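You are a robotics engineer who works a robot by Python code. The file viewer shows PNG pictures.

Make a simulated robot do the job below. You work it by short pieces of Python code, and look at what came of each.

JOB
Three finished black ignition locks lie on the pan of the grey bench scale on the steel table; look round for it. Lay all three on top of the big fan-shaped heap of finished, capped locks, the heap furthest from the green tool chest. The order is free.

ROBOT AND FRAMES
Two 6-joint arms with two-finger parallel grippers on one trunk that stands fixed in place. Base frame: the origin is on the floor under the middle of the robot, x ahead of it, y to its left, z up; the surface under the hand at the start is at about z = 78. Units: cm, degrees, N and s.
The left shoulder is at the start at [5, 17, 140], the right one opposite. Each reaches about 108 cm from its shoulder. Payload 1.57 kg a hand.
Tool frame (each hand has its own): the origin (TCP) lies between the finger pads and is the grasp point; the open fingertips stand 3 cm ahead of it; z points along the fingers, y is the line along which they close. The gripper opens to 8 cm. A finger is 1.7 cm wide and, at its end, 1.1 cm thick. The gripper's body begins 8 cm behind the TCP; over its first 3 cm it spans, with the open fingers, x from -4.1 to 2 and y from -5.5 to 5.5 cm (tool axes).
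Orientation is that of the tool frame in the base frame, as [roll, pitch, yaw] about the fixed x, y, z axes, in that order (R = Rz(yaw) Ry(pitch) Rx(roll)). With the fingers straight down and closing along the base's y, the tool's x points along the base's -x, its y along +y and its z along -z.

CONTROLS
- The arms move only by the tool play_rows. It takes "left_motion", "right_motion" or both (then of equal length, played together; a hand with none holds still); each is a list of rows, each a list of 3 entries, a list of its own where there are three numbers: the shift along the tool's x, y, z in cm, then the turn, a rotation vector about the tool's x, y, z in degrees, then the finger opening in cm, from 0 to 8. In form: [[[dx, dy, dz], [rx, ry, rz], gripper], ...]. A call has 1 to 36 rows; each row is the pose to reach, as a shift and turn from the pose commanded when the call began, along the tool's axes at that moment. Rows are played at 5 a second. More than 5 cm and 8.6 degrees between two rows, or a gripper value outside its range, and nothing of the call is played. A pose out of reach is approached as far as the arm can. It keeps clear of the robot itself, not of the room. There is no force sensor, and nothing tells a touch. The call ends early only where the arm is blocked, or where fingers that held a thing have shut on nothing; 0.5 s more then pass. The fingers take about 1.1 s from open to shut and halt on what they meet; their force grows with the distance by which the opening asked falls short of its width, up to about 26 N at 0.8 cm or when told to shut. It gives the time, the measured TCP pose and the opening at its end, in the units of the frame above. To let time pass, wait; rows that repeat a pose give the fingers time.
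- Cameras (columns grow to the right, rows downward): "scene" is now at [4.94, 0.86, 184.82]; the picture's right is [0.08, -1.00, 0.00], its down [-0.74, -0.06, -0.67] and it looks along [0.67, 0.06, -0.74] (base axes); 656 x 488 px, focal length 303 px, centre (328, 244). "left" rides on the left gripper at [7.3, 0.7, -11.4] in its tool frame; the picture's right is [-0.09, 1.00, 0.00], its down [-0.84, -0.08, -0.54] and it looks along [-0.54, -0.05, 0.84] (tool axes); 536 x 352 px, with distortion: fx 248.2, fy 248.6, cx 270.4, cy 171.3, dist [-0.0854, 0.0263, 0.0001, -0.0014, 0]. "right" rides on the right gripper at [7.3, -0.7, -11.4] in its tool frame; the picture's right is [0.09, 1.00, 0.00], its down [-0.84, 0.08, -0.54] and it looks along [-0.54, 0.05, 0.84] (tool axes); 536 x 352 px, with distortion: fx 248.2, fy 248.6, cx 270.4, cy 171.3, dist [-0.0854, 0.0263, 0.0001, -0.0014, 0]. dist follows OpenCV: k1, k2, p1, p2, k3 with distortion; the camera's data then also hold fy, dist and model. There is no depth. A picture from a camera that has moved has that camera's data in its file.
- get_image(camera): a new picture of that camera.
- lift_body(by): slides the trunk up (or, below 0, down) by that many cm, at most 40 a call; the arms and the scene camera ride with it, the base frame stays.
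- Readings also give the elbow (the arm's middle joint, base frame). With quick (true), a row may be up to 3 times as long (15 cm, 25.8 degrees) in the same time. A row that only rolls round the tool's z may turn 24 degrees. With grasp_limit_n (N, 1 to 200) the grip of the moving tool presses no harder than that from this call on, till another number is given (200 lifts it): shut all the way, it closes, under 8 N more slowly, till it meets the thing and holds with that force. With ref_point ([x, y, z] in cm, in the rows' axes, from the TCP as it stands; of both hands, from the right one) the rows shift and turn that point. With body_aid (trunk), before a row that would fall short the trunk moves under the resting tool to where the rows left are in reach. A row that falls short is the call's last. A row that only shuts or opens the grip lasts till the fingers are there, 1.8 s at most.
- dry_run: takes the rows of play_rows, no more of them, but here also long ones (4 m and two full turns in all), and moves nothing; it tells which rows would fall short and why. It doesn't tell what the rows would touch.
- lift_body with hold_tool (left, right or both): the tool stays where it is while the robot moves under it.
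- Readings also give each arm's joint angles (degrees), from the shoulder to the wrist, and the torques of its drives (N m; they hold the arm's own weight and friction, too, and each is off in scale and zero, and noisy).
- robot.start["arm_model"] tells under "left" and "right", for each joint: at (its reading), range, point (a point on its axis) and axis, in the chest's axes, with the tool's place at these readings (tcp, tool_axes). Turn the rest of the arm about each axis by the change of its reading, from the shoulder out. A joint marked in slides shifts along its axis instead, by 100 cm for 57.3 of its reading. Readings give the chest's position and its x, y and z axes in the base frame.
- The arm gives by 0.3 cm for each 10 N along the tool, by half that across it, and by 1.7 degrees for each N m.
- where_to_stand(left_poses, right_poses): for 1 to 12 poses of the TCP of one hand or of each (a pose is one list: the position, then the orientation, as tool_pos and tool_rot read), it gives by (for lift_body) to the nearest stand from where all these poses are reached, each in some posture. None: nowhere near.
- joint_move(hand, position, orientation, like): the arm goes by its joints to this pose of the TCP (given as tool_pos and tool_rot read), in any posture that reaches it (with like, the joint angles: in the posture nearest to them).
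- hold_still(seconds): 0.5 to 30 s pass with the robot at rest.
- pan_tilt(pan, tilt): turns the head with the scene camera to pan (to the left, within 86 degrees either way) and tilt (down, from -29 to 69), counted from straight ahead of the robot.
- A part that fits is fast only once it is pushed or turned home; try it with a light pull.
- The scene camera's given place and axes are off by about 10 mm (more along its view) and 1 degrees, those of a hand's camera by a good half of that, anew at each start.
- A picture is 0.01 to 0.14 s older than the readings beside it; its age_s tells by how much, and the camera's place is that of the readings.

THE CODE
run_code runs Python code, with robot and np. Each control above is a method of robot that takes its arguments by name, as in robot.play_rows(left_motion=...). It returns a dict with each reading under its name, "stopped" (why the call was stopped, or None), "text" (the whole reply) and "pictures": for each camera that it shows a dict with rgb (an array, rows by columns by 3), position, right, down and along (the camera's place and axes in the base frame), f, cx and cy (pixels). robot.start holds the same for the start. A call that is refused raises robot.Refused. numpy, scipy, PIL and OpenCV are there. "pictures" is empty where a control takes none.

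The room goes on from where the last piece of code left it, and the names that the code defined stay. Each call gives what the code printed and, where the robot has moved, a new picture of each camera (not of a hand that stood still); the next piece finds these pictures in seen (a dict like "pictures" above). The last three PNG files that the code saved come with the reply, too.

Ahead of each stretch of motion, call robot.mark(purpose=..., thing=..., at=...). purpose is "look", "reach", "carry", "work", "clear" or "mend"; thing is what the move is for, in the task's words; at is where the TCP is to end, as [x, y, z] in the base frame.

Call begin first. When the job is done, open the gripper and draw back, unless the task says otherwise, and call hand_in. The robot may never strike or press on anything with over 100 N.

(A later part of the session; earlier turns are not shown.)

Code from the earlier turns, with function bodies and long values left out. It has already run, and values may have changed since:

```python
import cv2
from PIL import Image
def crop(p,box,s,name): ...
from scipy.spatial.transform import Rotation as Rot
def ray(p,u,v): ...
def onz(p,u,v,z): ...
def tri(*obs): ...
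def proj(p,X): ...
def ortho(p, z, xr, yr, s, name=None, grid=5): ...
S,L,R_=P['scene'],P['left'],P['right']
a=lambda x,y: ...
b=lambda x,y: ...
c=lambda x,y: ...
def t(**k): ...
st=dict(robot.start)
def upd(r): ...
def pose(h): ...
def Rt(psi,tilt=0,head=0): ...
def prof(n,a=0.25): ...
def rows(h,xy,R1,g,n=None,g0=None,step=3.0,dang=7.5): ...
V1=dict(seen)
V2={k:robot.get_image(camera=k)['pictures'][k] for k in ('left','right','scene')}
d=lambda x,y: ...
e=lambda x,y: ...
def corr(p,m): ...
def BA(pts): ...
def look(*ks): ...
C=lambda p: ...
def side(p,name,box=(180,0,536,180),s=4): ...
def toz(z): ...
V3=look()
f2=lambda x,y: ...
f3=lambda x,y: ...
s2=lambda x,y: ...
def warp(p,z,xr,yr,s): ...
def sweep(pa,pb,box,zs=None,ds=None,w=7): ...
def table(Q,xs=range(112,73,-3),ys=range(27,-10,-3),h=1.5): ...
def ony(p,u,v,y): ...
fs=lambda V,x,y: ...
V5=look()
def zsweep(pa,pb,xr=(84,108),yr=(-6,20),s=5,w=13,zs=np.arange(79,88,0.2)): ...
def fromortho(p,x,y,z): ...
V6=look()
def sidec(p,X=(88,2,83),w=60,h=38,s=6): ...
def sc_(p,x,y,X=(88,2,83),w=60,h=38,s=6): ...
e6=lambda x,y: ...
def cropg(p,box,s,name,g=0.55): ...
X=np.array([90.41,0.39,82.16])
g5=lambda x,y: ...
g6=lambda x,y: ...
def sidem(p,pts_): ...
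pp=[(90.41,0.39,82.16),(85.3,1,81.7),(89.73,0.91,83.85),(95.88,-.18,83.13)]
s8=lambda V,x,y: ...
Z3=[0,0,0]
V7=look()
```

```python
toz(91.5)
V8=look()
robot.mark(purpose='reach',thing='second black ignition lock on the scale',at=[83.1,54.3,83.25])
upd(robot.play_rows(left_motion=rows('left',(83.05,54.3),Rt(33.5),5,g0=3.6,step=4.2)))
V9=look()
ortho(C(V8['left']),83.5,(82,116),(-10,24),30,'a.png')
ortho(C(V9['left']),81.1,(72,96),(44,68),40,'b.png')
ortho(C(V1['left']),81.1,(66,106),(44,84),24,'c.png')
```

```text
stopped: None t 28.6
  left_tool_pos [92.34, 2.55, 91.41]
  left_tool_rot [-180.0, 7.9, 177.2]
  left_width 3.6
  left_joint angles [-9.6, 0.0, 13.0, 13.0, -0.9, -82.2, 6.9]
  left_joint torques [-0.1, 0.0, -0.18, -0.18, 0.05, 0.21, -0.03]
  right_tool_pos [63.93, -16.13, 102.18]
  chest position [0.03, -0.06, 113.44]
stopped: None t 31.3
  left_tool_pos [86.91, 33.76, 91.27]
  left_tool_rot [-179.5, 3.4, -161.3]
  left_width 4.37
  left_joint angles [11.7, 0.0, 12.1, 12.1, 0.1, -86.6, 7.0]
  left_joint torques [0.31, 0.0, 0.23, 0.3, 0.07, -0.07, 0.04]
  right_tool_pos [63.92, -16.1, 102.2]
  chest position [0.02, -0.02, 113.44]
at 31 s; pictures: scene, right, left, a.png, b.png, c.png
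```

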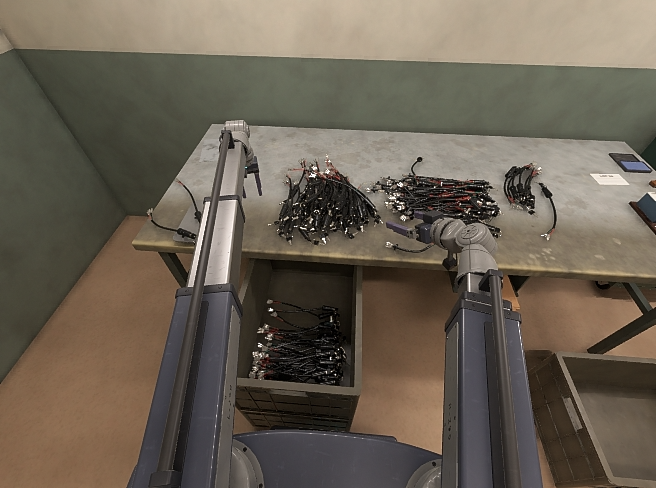

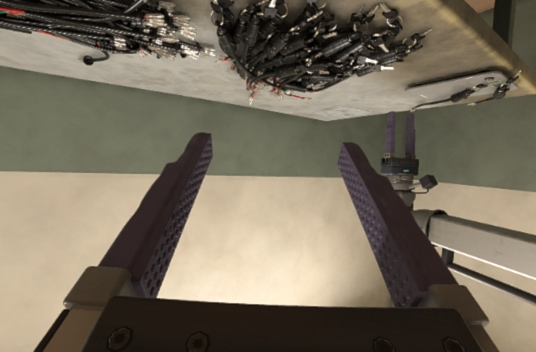

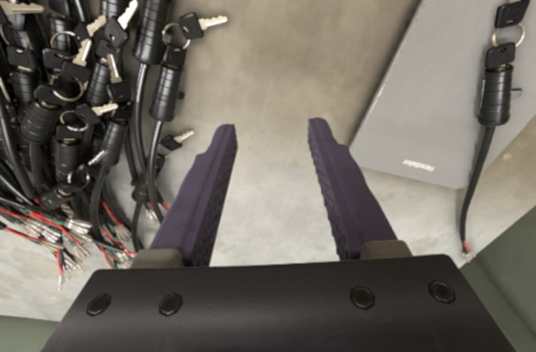

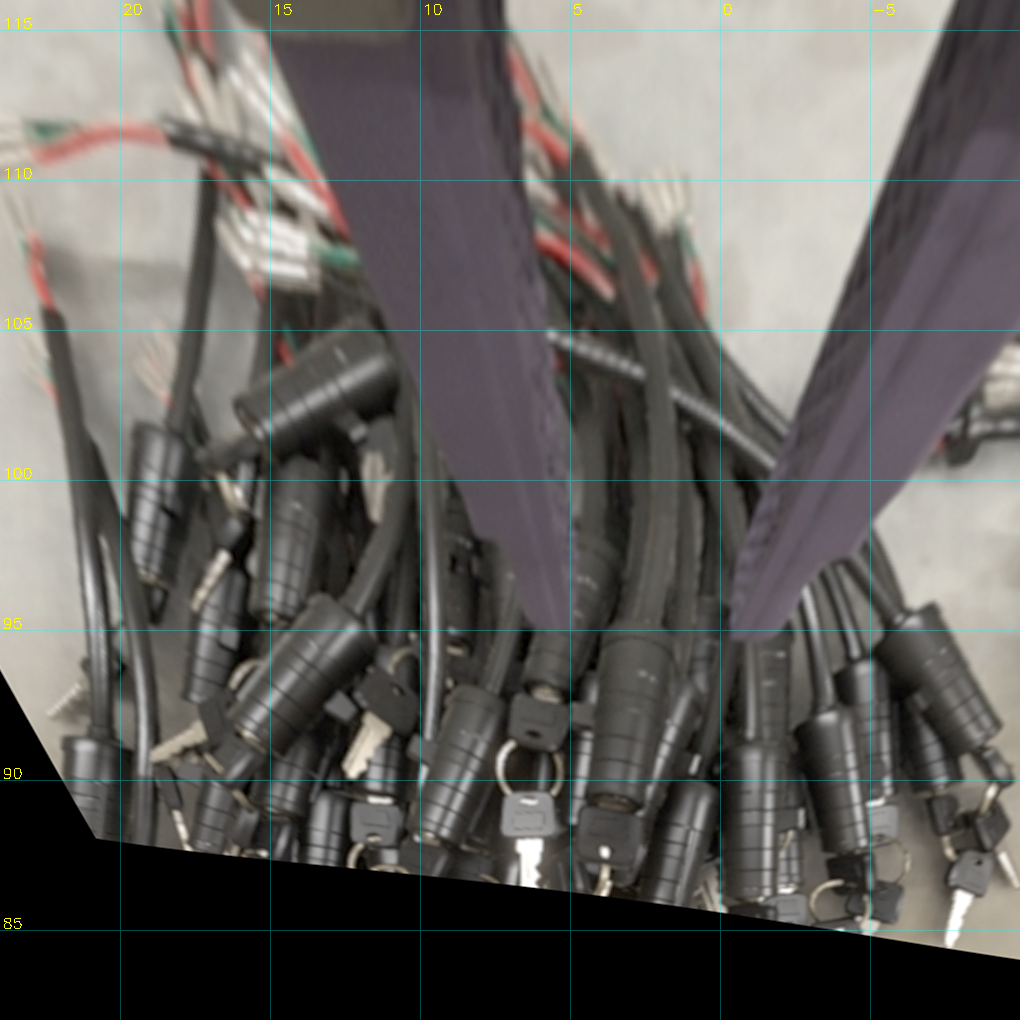

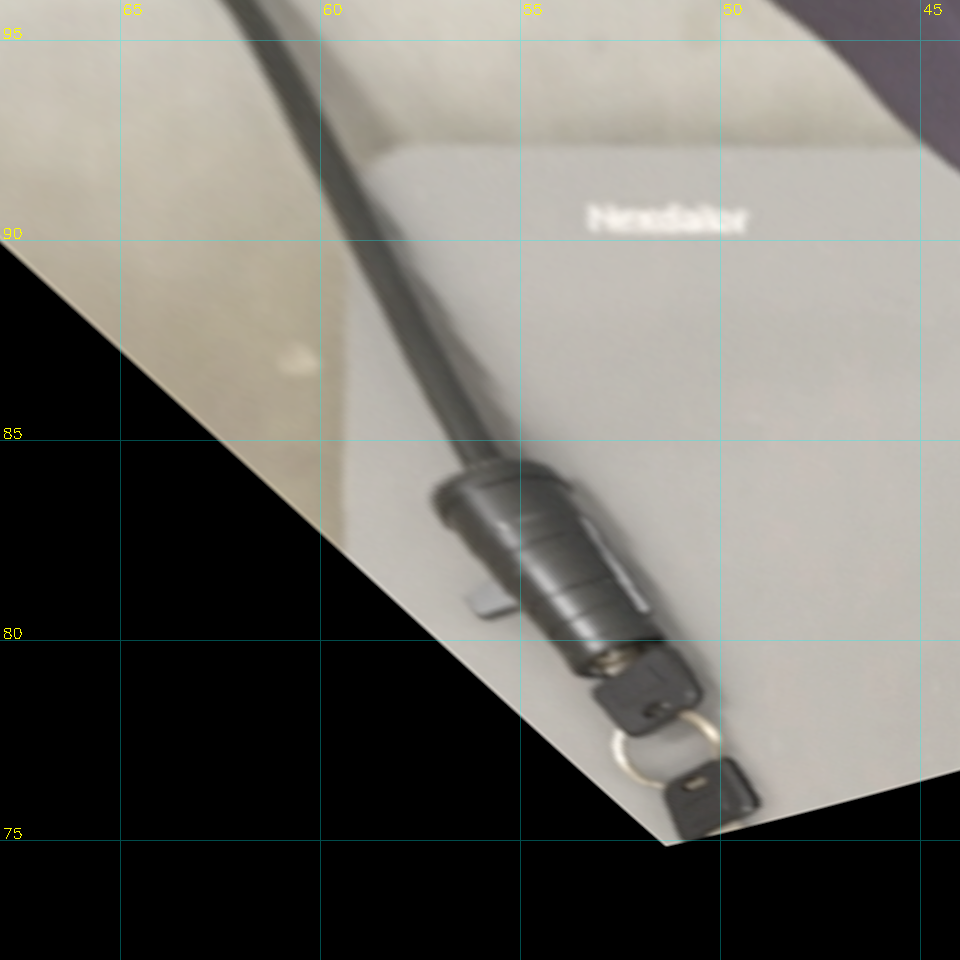

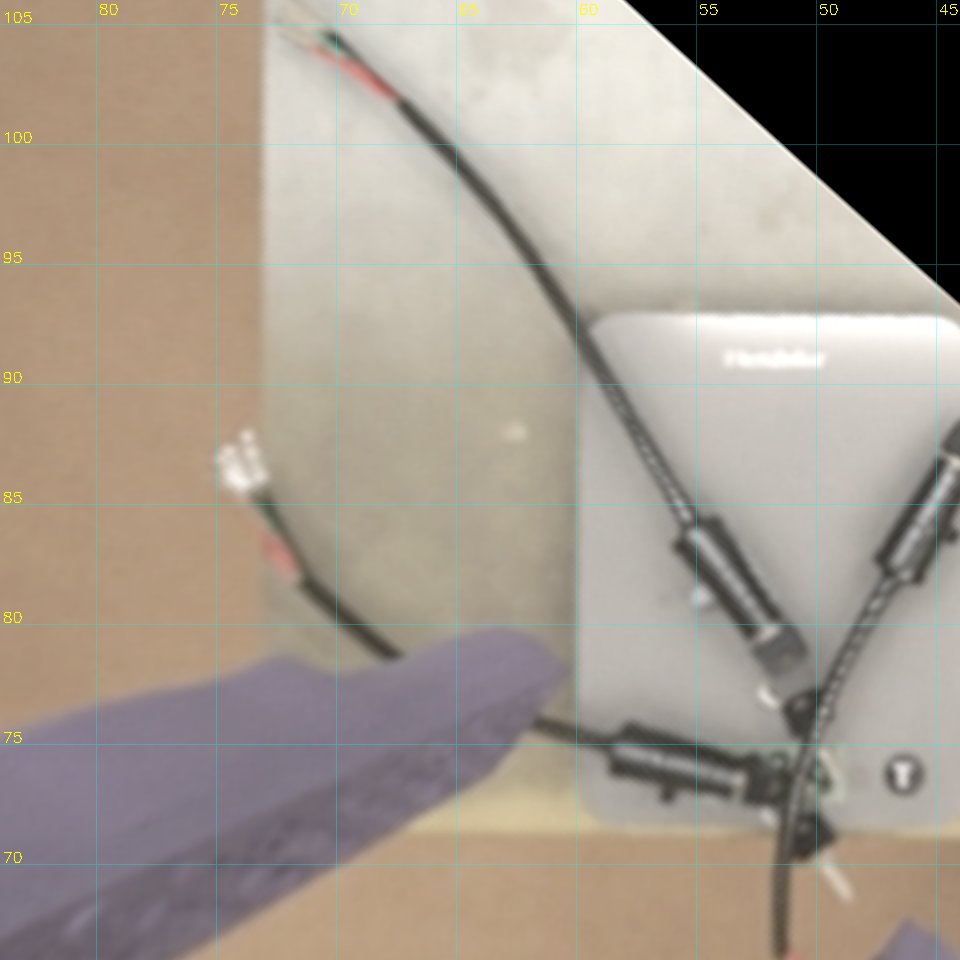

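```python
print(st['text'])
lm=rows('left',(83.05,54.3),Rt(33.5),5,g0=4.4,step=3.0)
t(left_motion=lm)
```

```text
time: 31.3
left_tool_pos: [86.91, 33.76, 91.27]
left_tool_rot: [-179.5, 3.4, -161.3]
left_width: 4.37
left_joint angles: [11.7, 0.0, 12.1, 12.1, 0.1, -86.6, 7.0]
left_joint torques: [0.31, 0.0, 0.23, 0.3, 0.07, -0.07, 0.04]
left_elbow: [75.74, 31.67, 113.61]
left hand out of reach, approached as far as the arm can: row 10 (row 10: the arm is stretched; short by 1.1 cm and 1.0 degrees)
right_tool_pos: [63.92, -16.1, 102.2]
right_tool_rot: [179.7, 60.1, -150.4]
right_width: 7.98
right_joint angles: [11.5, 0.0, 0.2, 1.7, 48.9, -49.5, -60.3]
right_joint torques: [-0.49, -0.01, -0.25, 0.3, 0.51, 0.51, 0.01]
right_elbow: [37.26, -23.45, 113.52]
left joints allow a turn about the tool's z of: [180.0, -160.0]
trunk travel left (down, up): [-63.9, 33.1]
chest position: [0.02, -0.02, 113.44]
chest axes: [[1.0, -0.0001, -0.0006], [0.0001, 1.0, 0.0], [0.0006, 0.0, 1.0]]
head pan, tilt: [4.8, 47.9]
left hand would fall short: row 3, 4, 5, 6, 7, 8, 9, 10 (row 3: the arm is stretched; short by 2.7 cm and 2.0 degrees; no clear posture reaches the last pose from here; with body_aid the robot looks for a place from which the rows are in reach)
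--
at 31 s; pictures: scene
```

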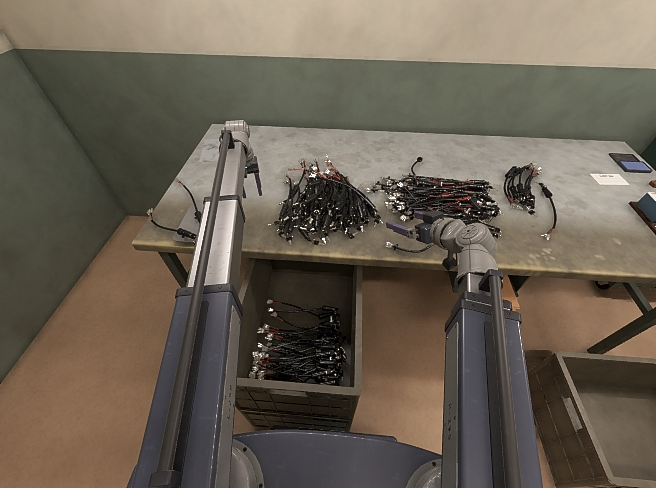

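```python
import copy
def dz(m,z):
    m=copy.deepcopy(m)
    for r_ in m: r_[0][2]+=z
    return m
def tt(m):
    return robot.dry_run(left_motion=m)['text'][:170]
for z in (-0.3,-0.15,0.15,0.3): print(z,tt(dz(lm,z)))
print('n20',tt(rows('left',(83.05,54.3),Rt(33.5),5,n=20)))
print('near',tt(rows('left',(78,52),Rt(33.5),5)))
print('tilt5',tt(rows('left',(83.05,54.3),Rt(33.5,5,33.5),5)))
print(lm)
```

```text
-0.3 left hand would fall short: row 1, 2, 3, 4, 5, 6, 7, 8, 9, 10 (row 1: the arm is stretched; short by 0.6 cm and 0.0 degrees; no clear posture reaches the last pose from h
-0.15 left hand would fall short: row 1, 2, 3, 4, 5, 6, 7, 8, 9, 10 (row 1: the arm is stretched; short by 0.4 cm and 0.0 degrees; no clear posture reaches the last pose from h
0.15 left hand would fall short: row 5, 6, 7, 8, 9, 10 (row 5: the arm is stretched; short by 1.9 cm and 1.0 degrees; no clear posture reaches the last pose from here; with bo
0.3 every row is in reach
n20 left hand would fall short: row 8, 10, 11, 12, 13, 14, 15, 16, 17, 18, 19, 20 (row 8: the arm is stretched; short by 1.3 cm and 1.0 degrees; no clear posture reaches the 
near left hand would fall short: row 8 (row 8: the arm can't take that pose from this posture; short by 1.0 cm and 1.0 degrees; no clear posture reaches the last pose from her
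tilt5 left hand would fall short: row 8 (row 8: the arm is stretched; short by 1.0 cm and 1.0 degrees; no clear posture reaches the last pose from here; with body_aid the robot
[[[-0.079, 0.559, 0.002], [-0.025, 0.089, -0.397], 4.42], [[-0.315, 2.229, 0.007], [-0.1, 0.355, -1.584], 4.46], [[-0.688, 4.866, 0.015], [-0.219, 0.775, -3.461], 4.54], [[-1.078, 7.634, 0.021], [-0.344, 1.217, -5.435], 4.62], [[-1.468, 10.396, 0.026], [-0.468, 1.659, -7.41], 4.7], [[-1.856, 13.153, 0.03], [-0.593, 2.102, -9.385], 4.78], [[-2.244, 15.903, 0.032], [-0.718, 2.544, -11.36], 4.86], [[-2.612, 18.509, 0.033], [-0.837, 2.964, -13.235], 4.94], [[-2.845, 20.15, 0.033], [-0.911, 3.229, -14.417], 4.98], [[-2.922, 20.694, 0.033], [-0.936, 3.317, -14.81], 5.0]]
at 31 s; pictures: scene
```

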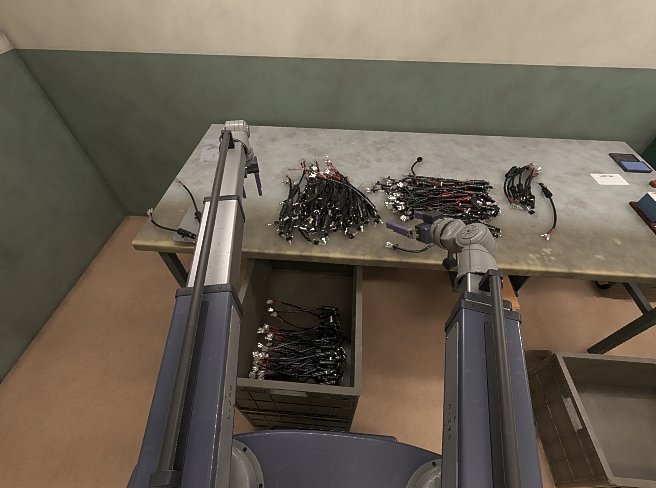

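```python
AM=robot.start['arm_model']['left']
def fkR(q):
    Rm=Rot.identity()
    for i in range(7):
        if AM['slides'][i] or not np.any(AM['axis'][i]): continue
        Rm=Rm*Rot.from_rotvec(np.array(AM['axis'][i])*np.radians(q[i]-AM['at'][i]))
    return Rm*Rot.from_matrix(np.array(AM['tool_axes']).T)
def adj(m,c,k):
    m=copy.deepcopy(m);dn=pose('left')[1].inv().apply([0,0,-1]);Lm=max(1e-6,np.linalg.norm(m[-1][0]))
    for r_ in m:
        s=np.linalg.norm(r_[0])/Lm;r_[0]=(np.array(r_[0])+dn*(c+(k-c)*s)).round(3).tolist()
    return m
ok=lambda m:robot.dry_run(left_motion=m)['text'].startswith('every')
def fit(m):
    g=np.arange(-0.6,0.61,0.1)
    cs=[c for c in g if ok(adj(m,c,c)[:1])];c=np.mean(cs)
    ks=[k for k in g+c if ok(adj(m,c,k))]
    print('c',np.round(cs,2),'k',np.round(ks,2))
    assert ks
    m=adj(m,c,np.median(ks));assert ok(m);return m
def go(m):
    r=upd(robot.play_rows(left_motion=fit(m)))
    assert 'out of reach' not in r['text'] and not r['stopped'],r['text']
print(fkR(st['left_joint angles']).as_euler('xyz',degrees=True))
robot.mark(purpose='reach',thing='second black ignition lock on the scale',at=[83.1,54.4,83.25])
go(rows('left',(83.05,54.4),Rt(33.5),5,g0=4.4,step=3.0))
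V9=look()
ortho(C(V9['left']),81.1,(72,96),(44,68),40,'b.png')
```

```text
[-179.51617266    3.39260698 -161.28232224]
c [-0.1 -0.   0.1  0.2  0.3] k [0.3 0.4 0.5 0.6]
stopped: None t 33.7
  left_tool_pos [83.01, 54.2, 91.21]
  left_tool_rot [180.0, -0.1, -146.4]
  left_width 5.04
  left_joint angles [25.5, 0.0, 13.3, 13.3, -0.1, -90.1, 8.1]
  left_joint torques [-0.32, 0.01, 0.26, 0.2, -0.05, 0.08, -0.05]
  right_tool_pos [63.95, -15.92, 102.28]
  chest position [-0.03, 0.0, 113.42]
at 34 s; pictures: scene, left, b.png
```

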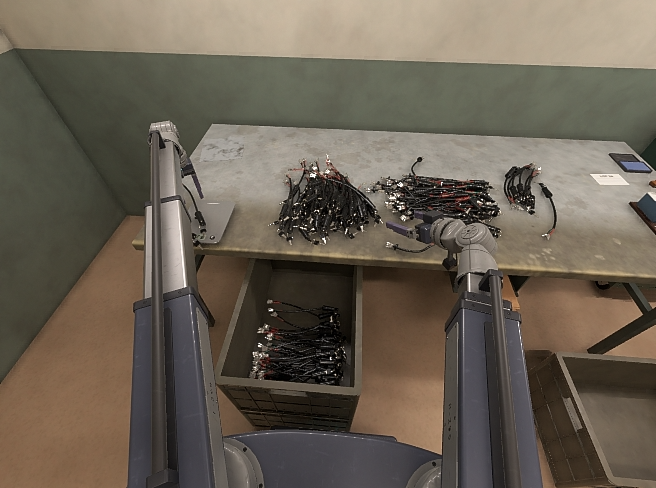

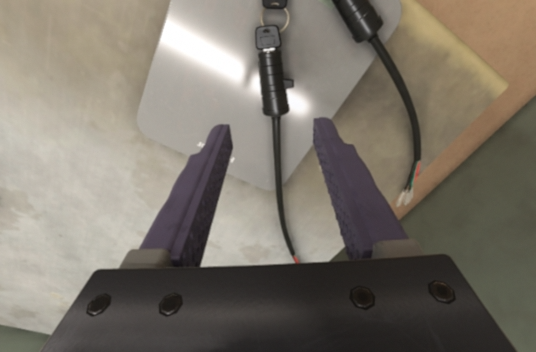

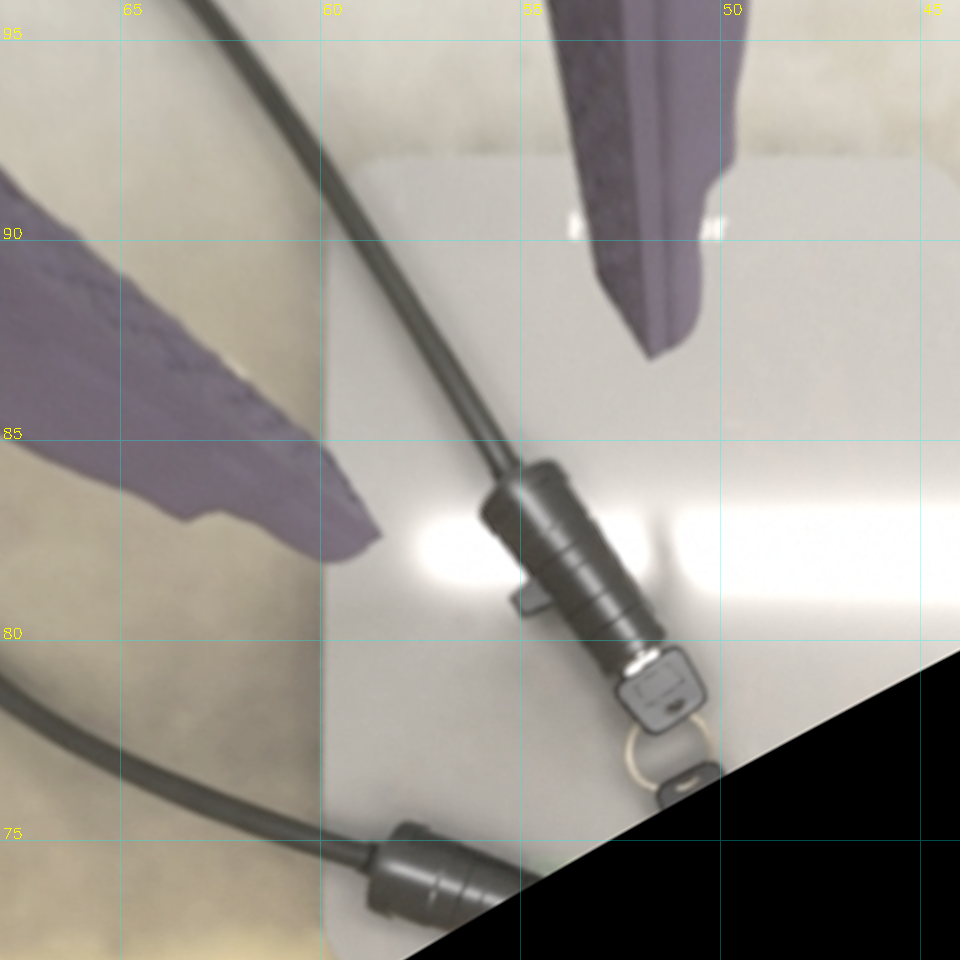

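```python
toz(83.25)
V10=look('left')
cropg(V10['left'],(160,0,380,180),4,'a.png',g=0.8)
upd(robot.play_rows(left_motion=[[Z3,Z3,0]],grasp_limit_n=22))
if 1.6<st['left_width']<3.2:
    robot.mark(purpose='carry',thing='second black ignition lock to the top of the fan-shaped heap',at=[92.3,7,87.4])
    toz(95.5)
V11=look()
side(V11['right'],'b.png')
```

```text
stopped: None t 35.2
  left_tool_pos [82.99, 54.25, 83.25]
  left_tool_rot [179.7, -0.1, -146.4]
  left_width 5.04
  left_joint angles [25.5, 0.0, 13.3, 13.3, -0.2, -90.0, 8.1]
  left_joint torques [0.29, 0.0, -0.19, -0.19, -0.01, -0.02, -0.02]
  right_tool_pos [63.77, -16.16, 94.28]
  chest position [0.02, 0.02, 105.37]
stopped: None t 37.0
  left_tool_pos [83.02, 54.23, 83.3]
  left_tool_rot [179.9, -0.3, -146.4]
  left_width 2.17
  left_joint angles [25.5, 0.0, 13.3, 13.3, -0.2, -90.2, 8.1]
  left_joint torques [-0.67, 0.01, -0.37, -0.4, -0.01, -0.07, 0.02]
  right_tool_pos [63.92, -16.09, 94.42]
  chest position [0.03, 0.03, 105.42]
stopped: None t 39.1
  left_tool_pos [83.06, 54.34, 95.48]
  left_tool_rot [179.9, -0.4, -146.4]
  left_width 2.17
  left_joint angles [25.5, 0.0, 13.3, 13.3, -0.2, -90.2, 8.1]
  left_joint torques [-0.42, 0.01, -0.1, -0.07, -0.02, -0.04, 0.0]
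  right_tool_pos [63.92, -16.07, 106.43]
  chest position [0.15, 0.05, 117.54]
at 39 s; pictures: scene, right, left, a.png, b.png
```

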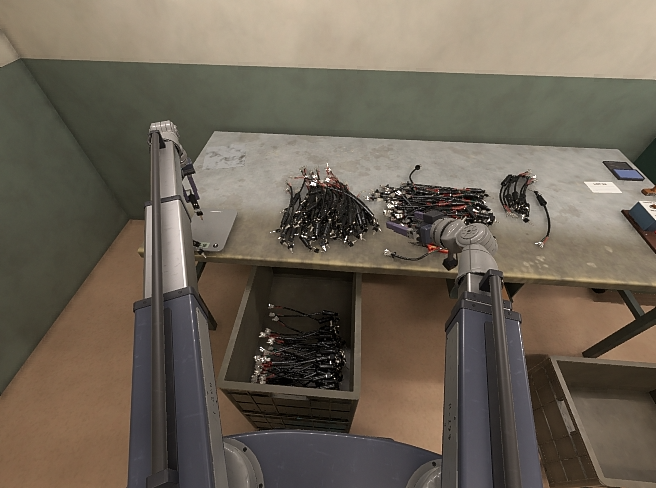

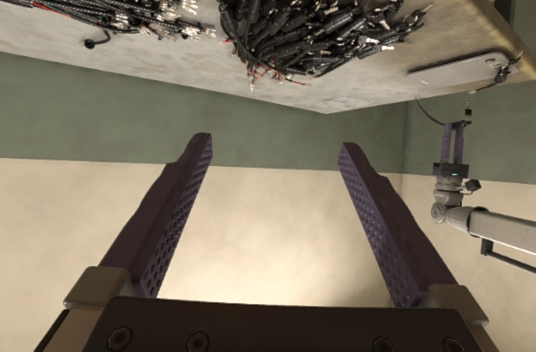

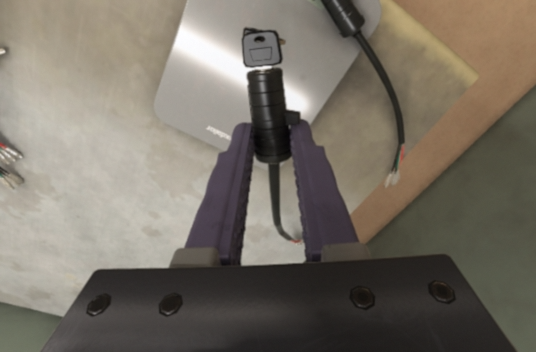

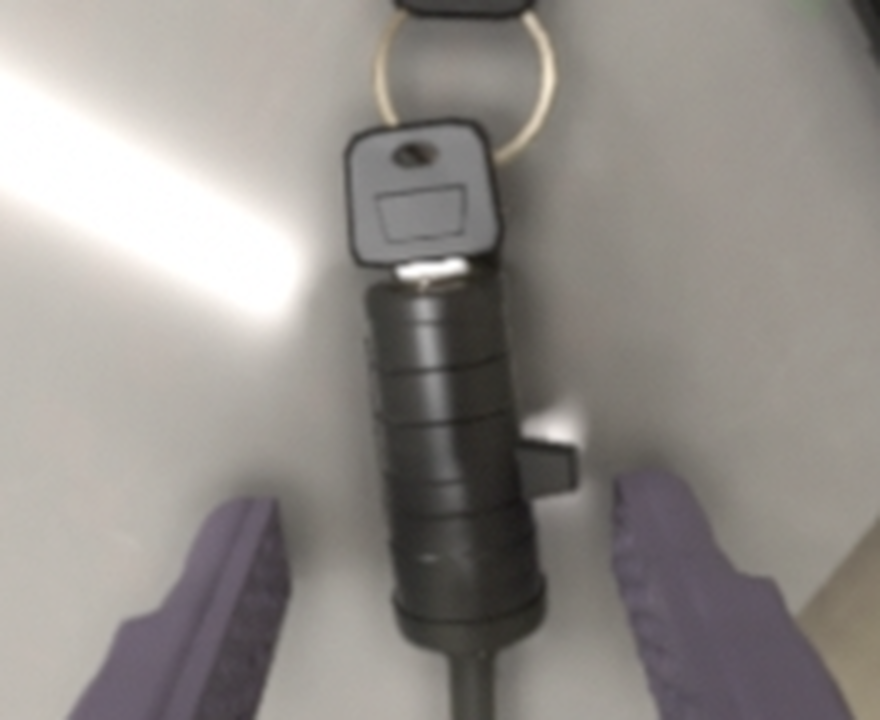

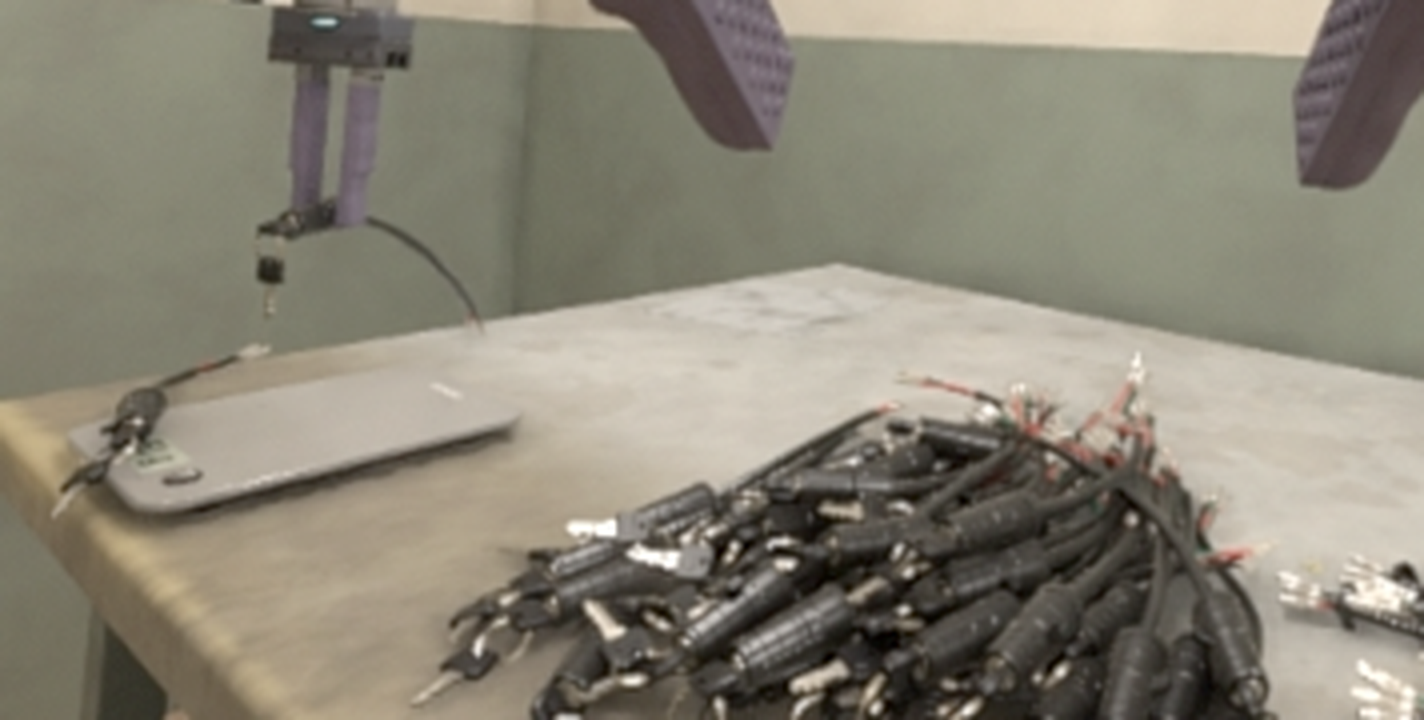

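```python
print(tri(fs(V11,482,333),(C(V11['left']),301,243)))
print(ony(*fs(V11,484,338),70))
```

```text
(array([104.41,  72.07,  77.79]), [0.0, 0.0])
[103.5  70.   77.9]
at 39 s; pictures: none, as the robot has not moved
```

```python
robot.mark(purpose='carry',thing='second black ignition lock to the top of the fan-shaped heap',at=[92.5,7.1,87.4])
toz(101.5)
go(rows('left',(92.5,7.0),Rt(-2,8,-2),0,step=3.6))
V12=look()
side(V12['right'],'b.png',box=(180,0,420,140),s=6)
ortho(C(V12['left']),83.5,(82,122),(-10,28),26,'a.png')
```

```text
stopped: None t 40.4
  left_tool_pos [83.07, 54.19, 101.42]
  left_tool_rot [179.9, -0.4, -146.4]
  left_width 2.17
  left_joint angles [25.5, 0.0, 13.3, 13.3, -0.1, -90.2, 8.1]
  left_joint torques [0.07, 0.0, 0.09, 0.15, -0.01, -0.03, -0.01]
  right_tool_pos [63.83, -16.0, 112.42]
  chest position [0.06, 0.02, 123.68]
c [-0.2 -0.1 -0.   0.1  0.2] k [-0.   0.1  0.2]
stopped: None t 44.4
  left_tool_pos [92.6, 6.9, 101.69]
  left_tool_rot [179.9, 8.2, 178.2]
  left_width 2.17
  left_joint angles [-6.7, 0.0, 12.9, 12.9, -0.7, -81.8, 5.0]
  left_joint torques [-0.01, 0.01, -0.07, -0.04, 0.04, 0.17, 0.0]
  right_tool_pos [63.97, -16.22, 112.58]
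  chest position [0.05, 0.02, 123.64]
at 44 s; pictures: scene, right, left, b.png, a.png
```

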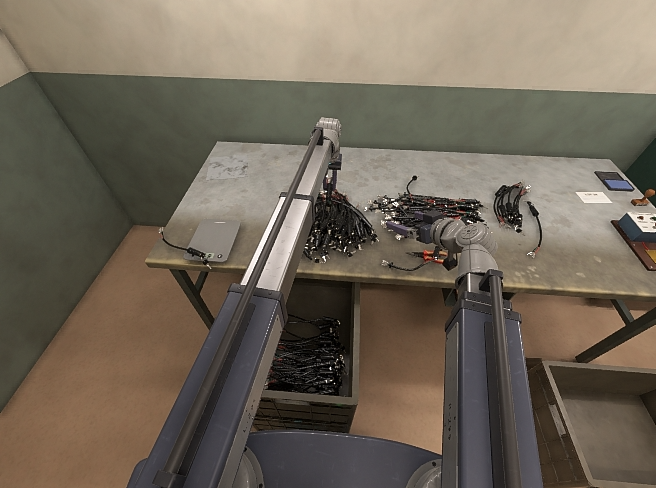

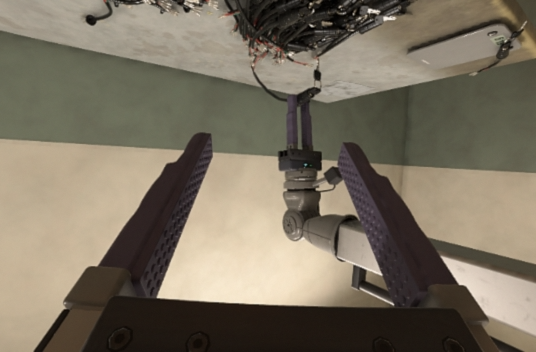

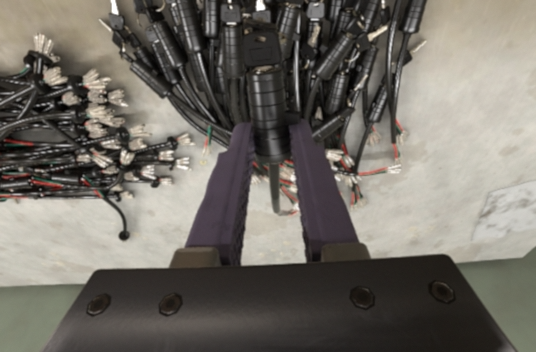

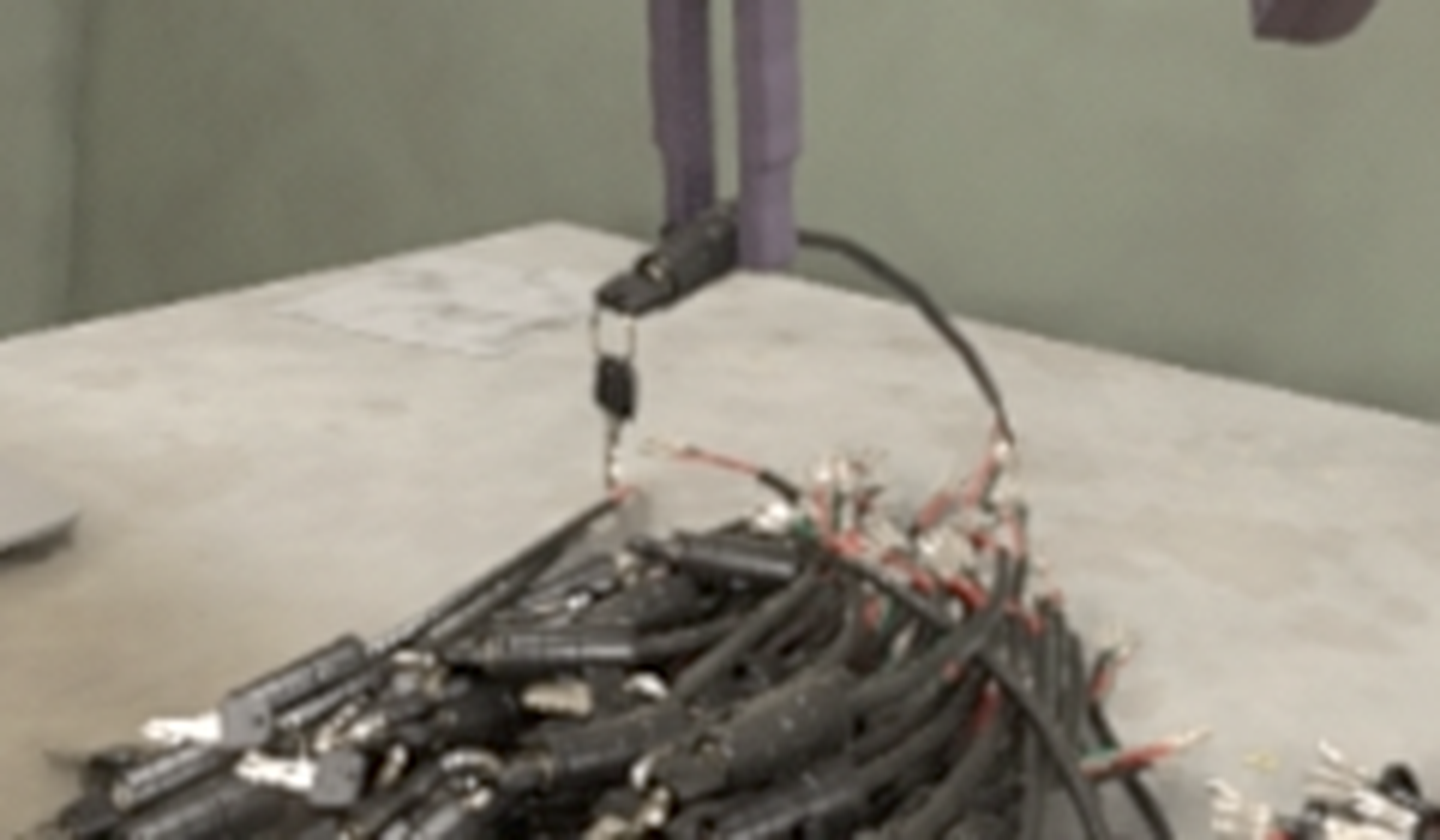

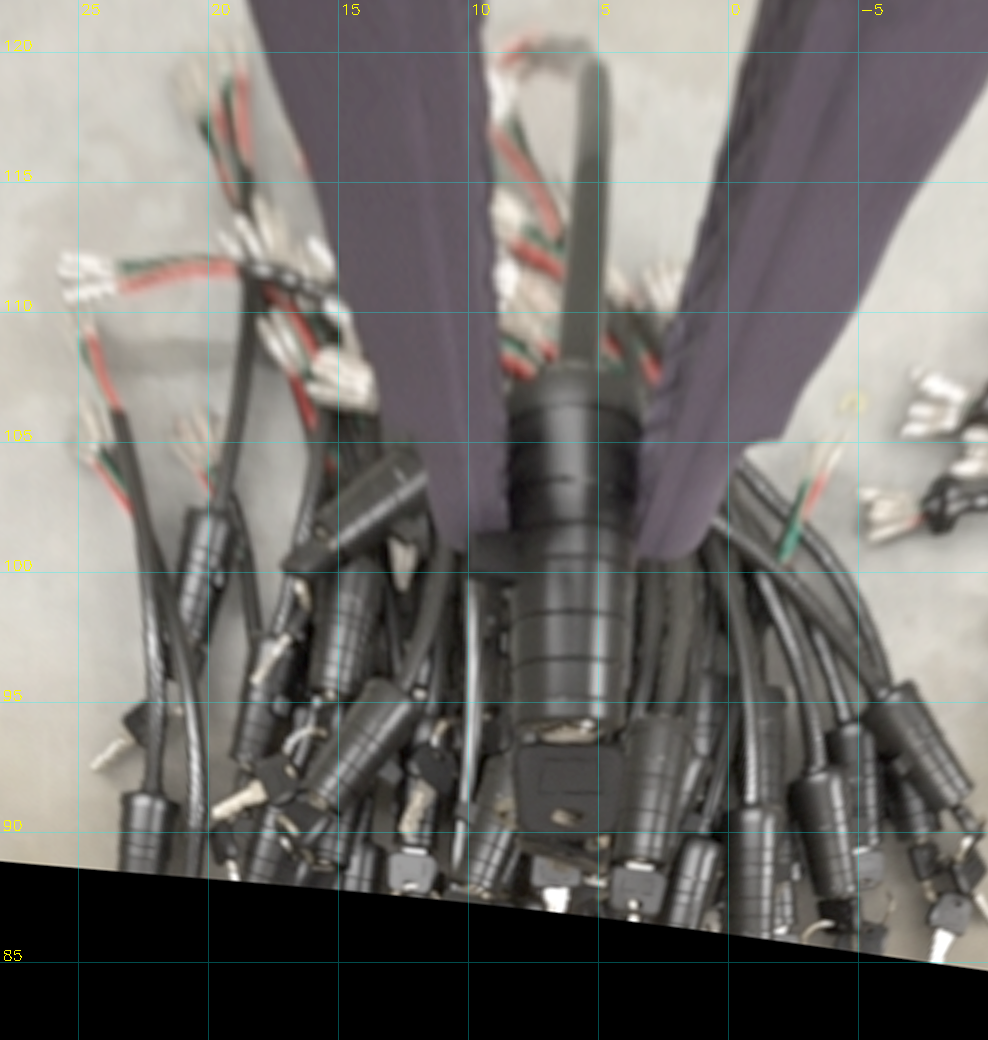

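```python
toz(87.6)
V13=look()
side(V13['right'],'b.png',box=(215,30,375,130),s=8)
cropg(V13['left'],(130,0,430,270),4,'a.png')
```

```text
stopped: None t 46.5
  left_tool_pos [92.61, 6.92, 87.62]
  left_tool_rot [-179.9, 8.3, 178.3]
  left_width 2.17
  left_joint angles [-6.7, 0.0, 12.9, 12.9, -0.6, -81.7, 5.0]
  left_joint torques [0.25, 0.0, 0.2, 0.26, 0.04, 0.12, -0.03]
  right_tool_pos [63.88, -16.24, 98.38]
  chest position [0.19, 0.05, 109.48]
at 47 s; pictures: scene, right, left, b.png, a.png
```

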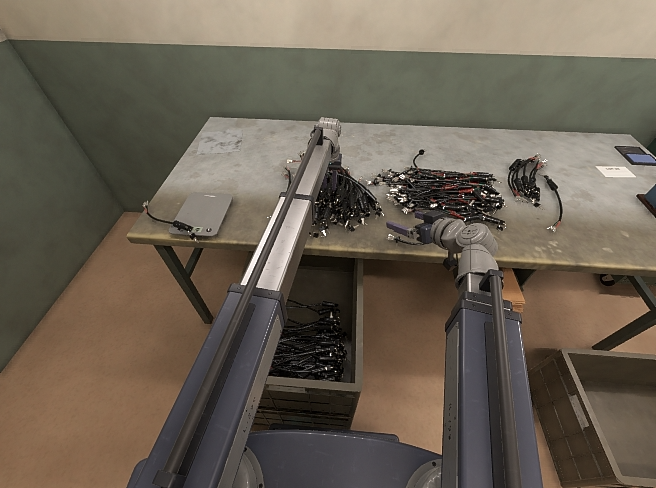

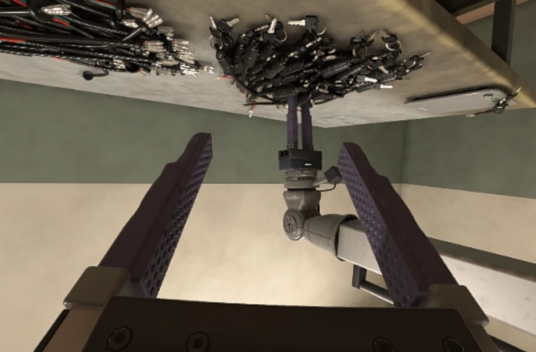

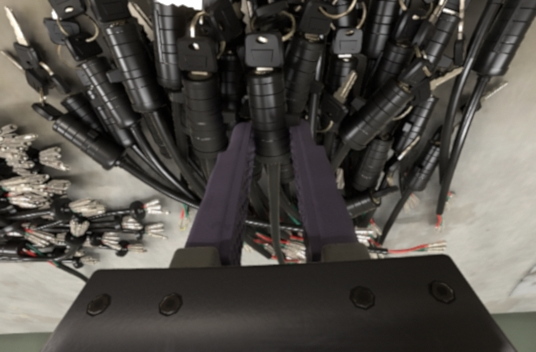

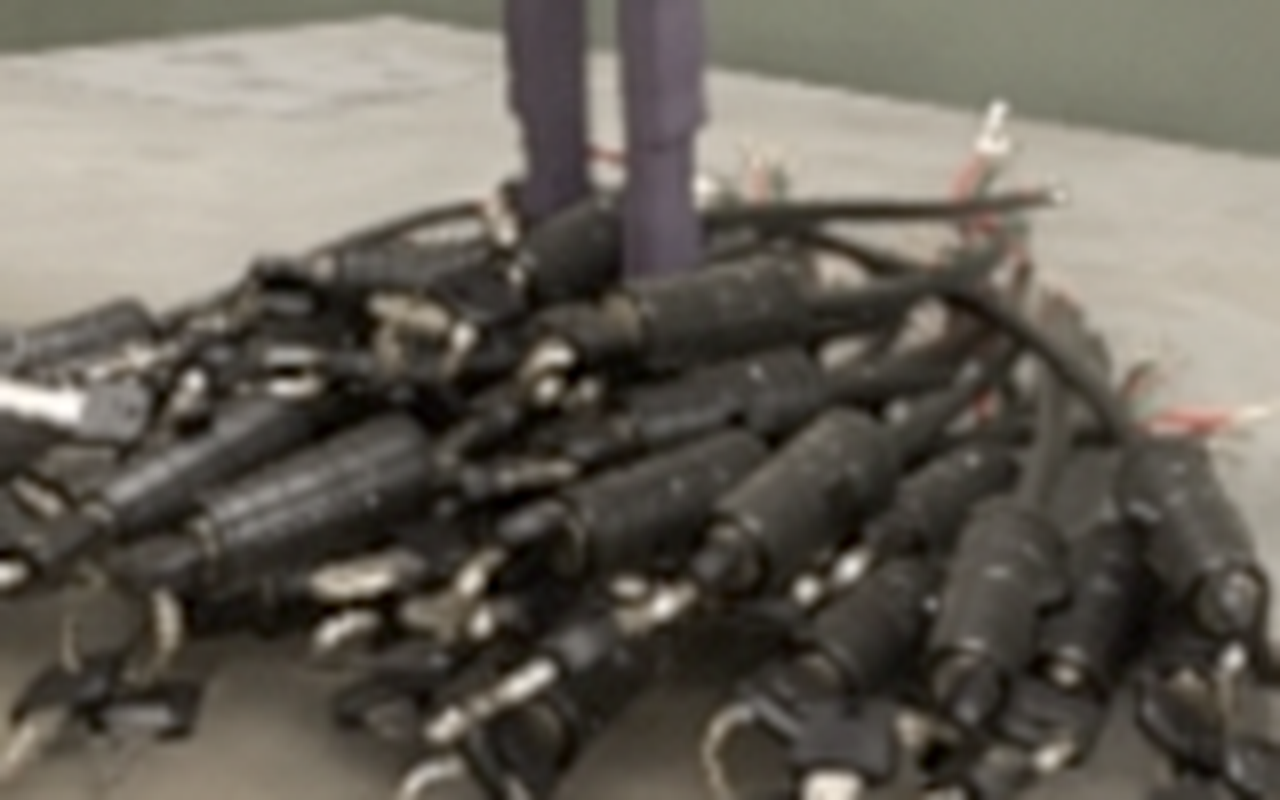

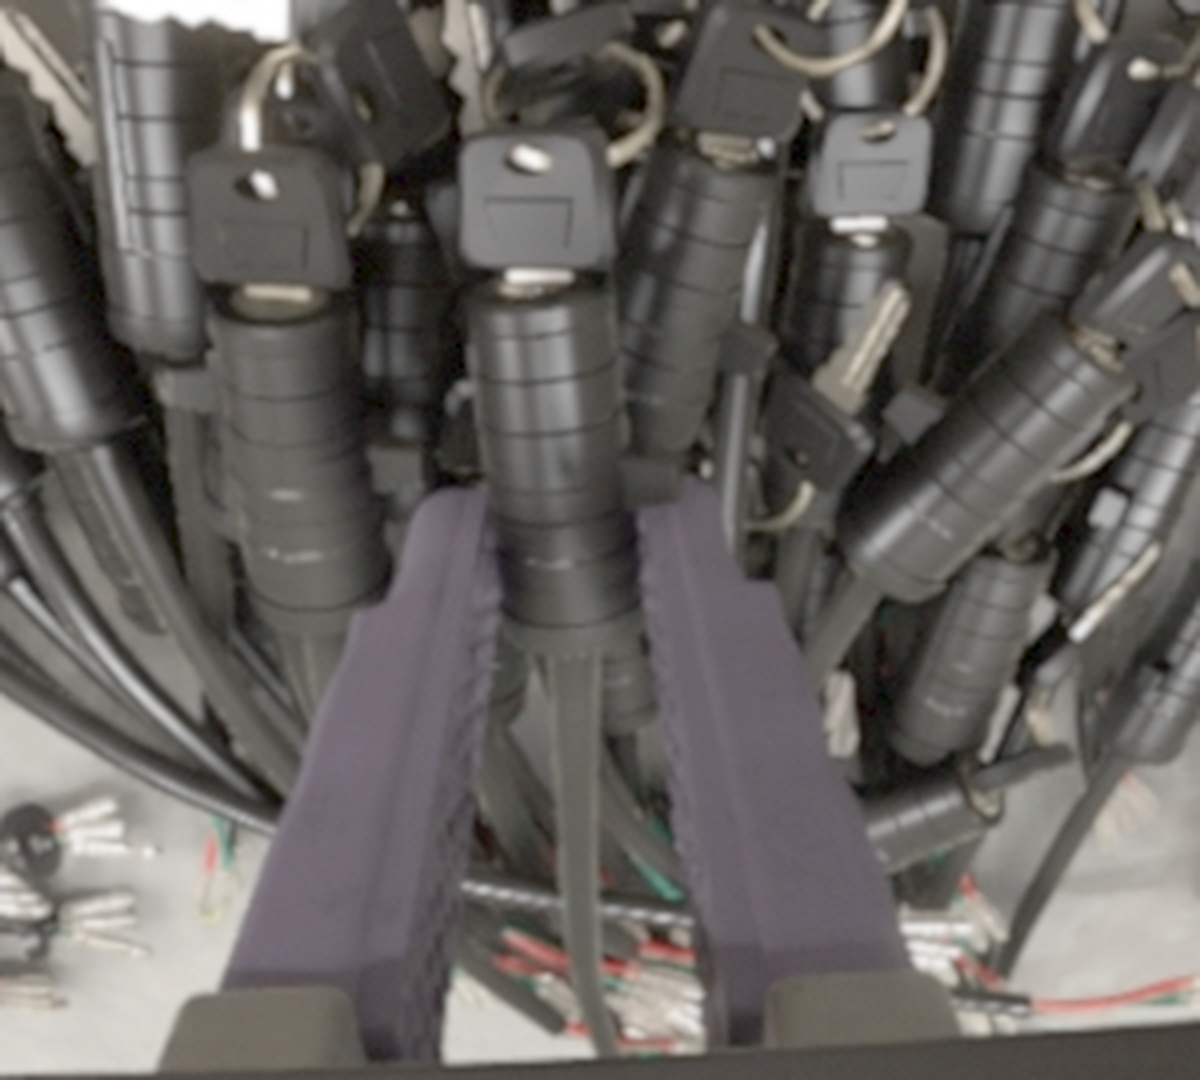

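```python
robot.mark(purpose='clear',thing='second black ignition lock on the heap',at=[92.6,6.9,91.5])
upd(robot.play_rows(left_motion=[[Z3,Z3,2.6],[Z3,Z3,3.4]]))
toz(91.5)
V14=look()
robot.mark(purpose='reach',thing='third black ignition lock on the scale',at=[74.4,57.4,83.25])
go(rows('left',(74.4,57.5),Rt(75),5,g0=3.4,step=4.0))
V15=look()
ortho(C(V14['left']),83.5,(82,116),(-8,26),30,'a.png')
ortho(C(V15['left']),81.1,(66,90),(46,76),36,'b.png')
side(V15['right'],'c.png')
```

```text
stopped: None t 47.7
  left_tool_pos [92.53, 6.87, 87.66]
  left_tool_rot [-180.0, 8.2, 178.3]
  left_width 3.45
  left_joint angles [-6.7, 0.0, 12.9, 12.9, -0.7, -81.8, 5.0]
  left_joint torques [-0.31, 0.01, -0.13, -0.11, 0.06, 0.1, -0.01]
  right_tool_pos [63.88, -16.24, 98.38]
  chest position [0.18, 0.05, 109.49]
stopped: None t 49.0
  left_tool_pos [92.59, 6.97, 91.41]
  left_tool_rot [-180.0, 8.2, 178.3]
  left_width 3.45
  left_joint angles [-6.7, 0.0, 12.9, 12.9, -0.7, -81.8, 5.0]
  left_joint torques [-0.29, 0.01, -0.01, 0.07, 0.05, 0.13, -0.01]
  right_tool_pos [63.84, -16.12, 102.32]
  chest position [0.07, -0.02, 113.27]
c [-0.2 -0.1 -0.   0.1  0.2] k [0.1 0.2 0.3 0.4]
stopped: None t 52.9
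  left_tool_pos [79.55, 44.61, 91.36]
  left_tool_rot [-178.8, 2.0, -125.0]
  left_width 4.65
  left_joint angles [20.3, 0.0, 11.0, 11.0, -0.2, -87.6, 34.6]
  left_joint torques [-0.31, 0.01, -0.05, -0.02, -0.03, 0.02, 0.01]
  right_tool_pos [63.79, -16.09, 102.34]
  chest position [0.03, 0.16, 113.31]
Traceback (most recent call last):
  File "code28", line 7, in <module>
    go(rows('left',(74.4,57.5),Rt(75),5,g0=3.4,step=4.0))
    ~~^^^^^^^^^^^^^^^^^^^^^^^^^^^^^^^^^^^^^^^^^^^^^^^^^^^
  File "code23", line 24, in go
    assert 'out of reach' not in r['text'] and not r['stopped'],r['text']
           ^^^^^^^^^^^^^^^^^^^^^^^^^^^^^^^^^^^^^^^^^^^^^^^^^^^^
AssertionError: time: 52.9
left_tool_pos: [79.55, 44.61, 91.36]
left_tool_rot: [-178.8, 2.0, -125.0]
left_width: 4.65
left_joint angles: [20.3, 0.0, 11.0, 11.0, -0.2, -87.6, 34.6]
left_joint torques: [-0.31, 0.01, -0.05, -0.02, -0.03, 0.02, 0.01]
left_elbow: [69.05, 40.72, 113.25]
left hand out of reach, approached as far as the arm can: row 13 (row 13: the arm can't take that pose from this posture; short by 2.9 cm and 4.0 degrees)
right_tool_pos: [63.79, -16.09, 102.34]
right_tool_rot: [179.6, 59.8, -150.4]
right_width: 7.98
right_joint angles: [11.6, 0.0, 0.2, 1.7, 48.9, -49.6, -60.3]
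right_joint torques: [0.36, 0.01, 0.2, -0.06, 0.52, 0.46, 0.0]
right_elbow: [37.58, -23.68, 113.53]
left joints allow a turn about the tool's z of: [200.0, -130.0]
trunk travel left (down, up): [-63.9, 33.1]
chest position: [0.03, 0.16, 113.31]
chest axes: [[1.0, 0.0, -0.0006], [0.0, 1.0, -0.0002], [0.0006, 0.0002, 1.0]]
head pan, tilt: [4.8, 47.9]
at 53 s; pictures: scene, right, left
```

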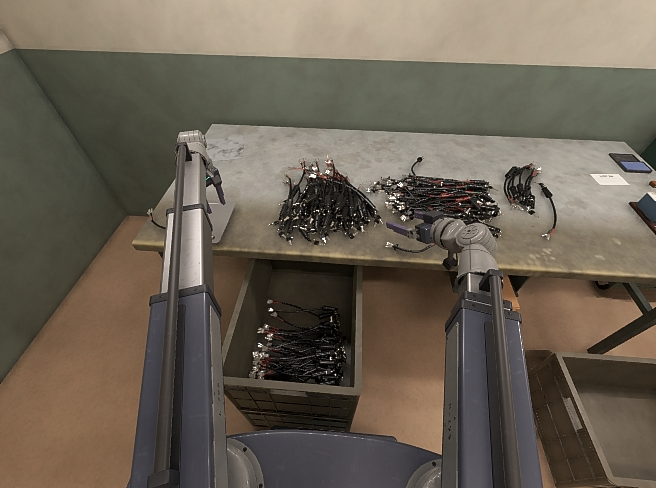

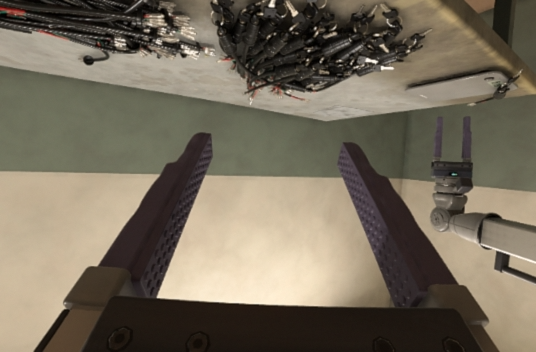

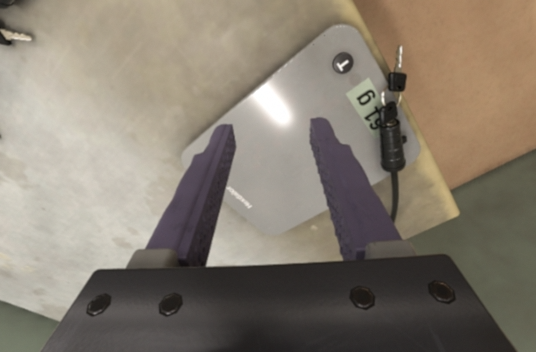

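```python
V15=look()
ortho(C(V14['left']),83.5,(82,116),(-8,26),30,'a.png')
ortho(C(V15['left']),81.1,(64,88),(42,72),36,'b.png')
side(V15['right'],'c.png')
```

```text
at 53 s; pictures: a.png, b.png, c.png
```

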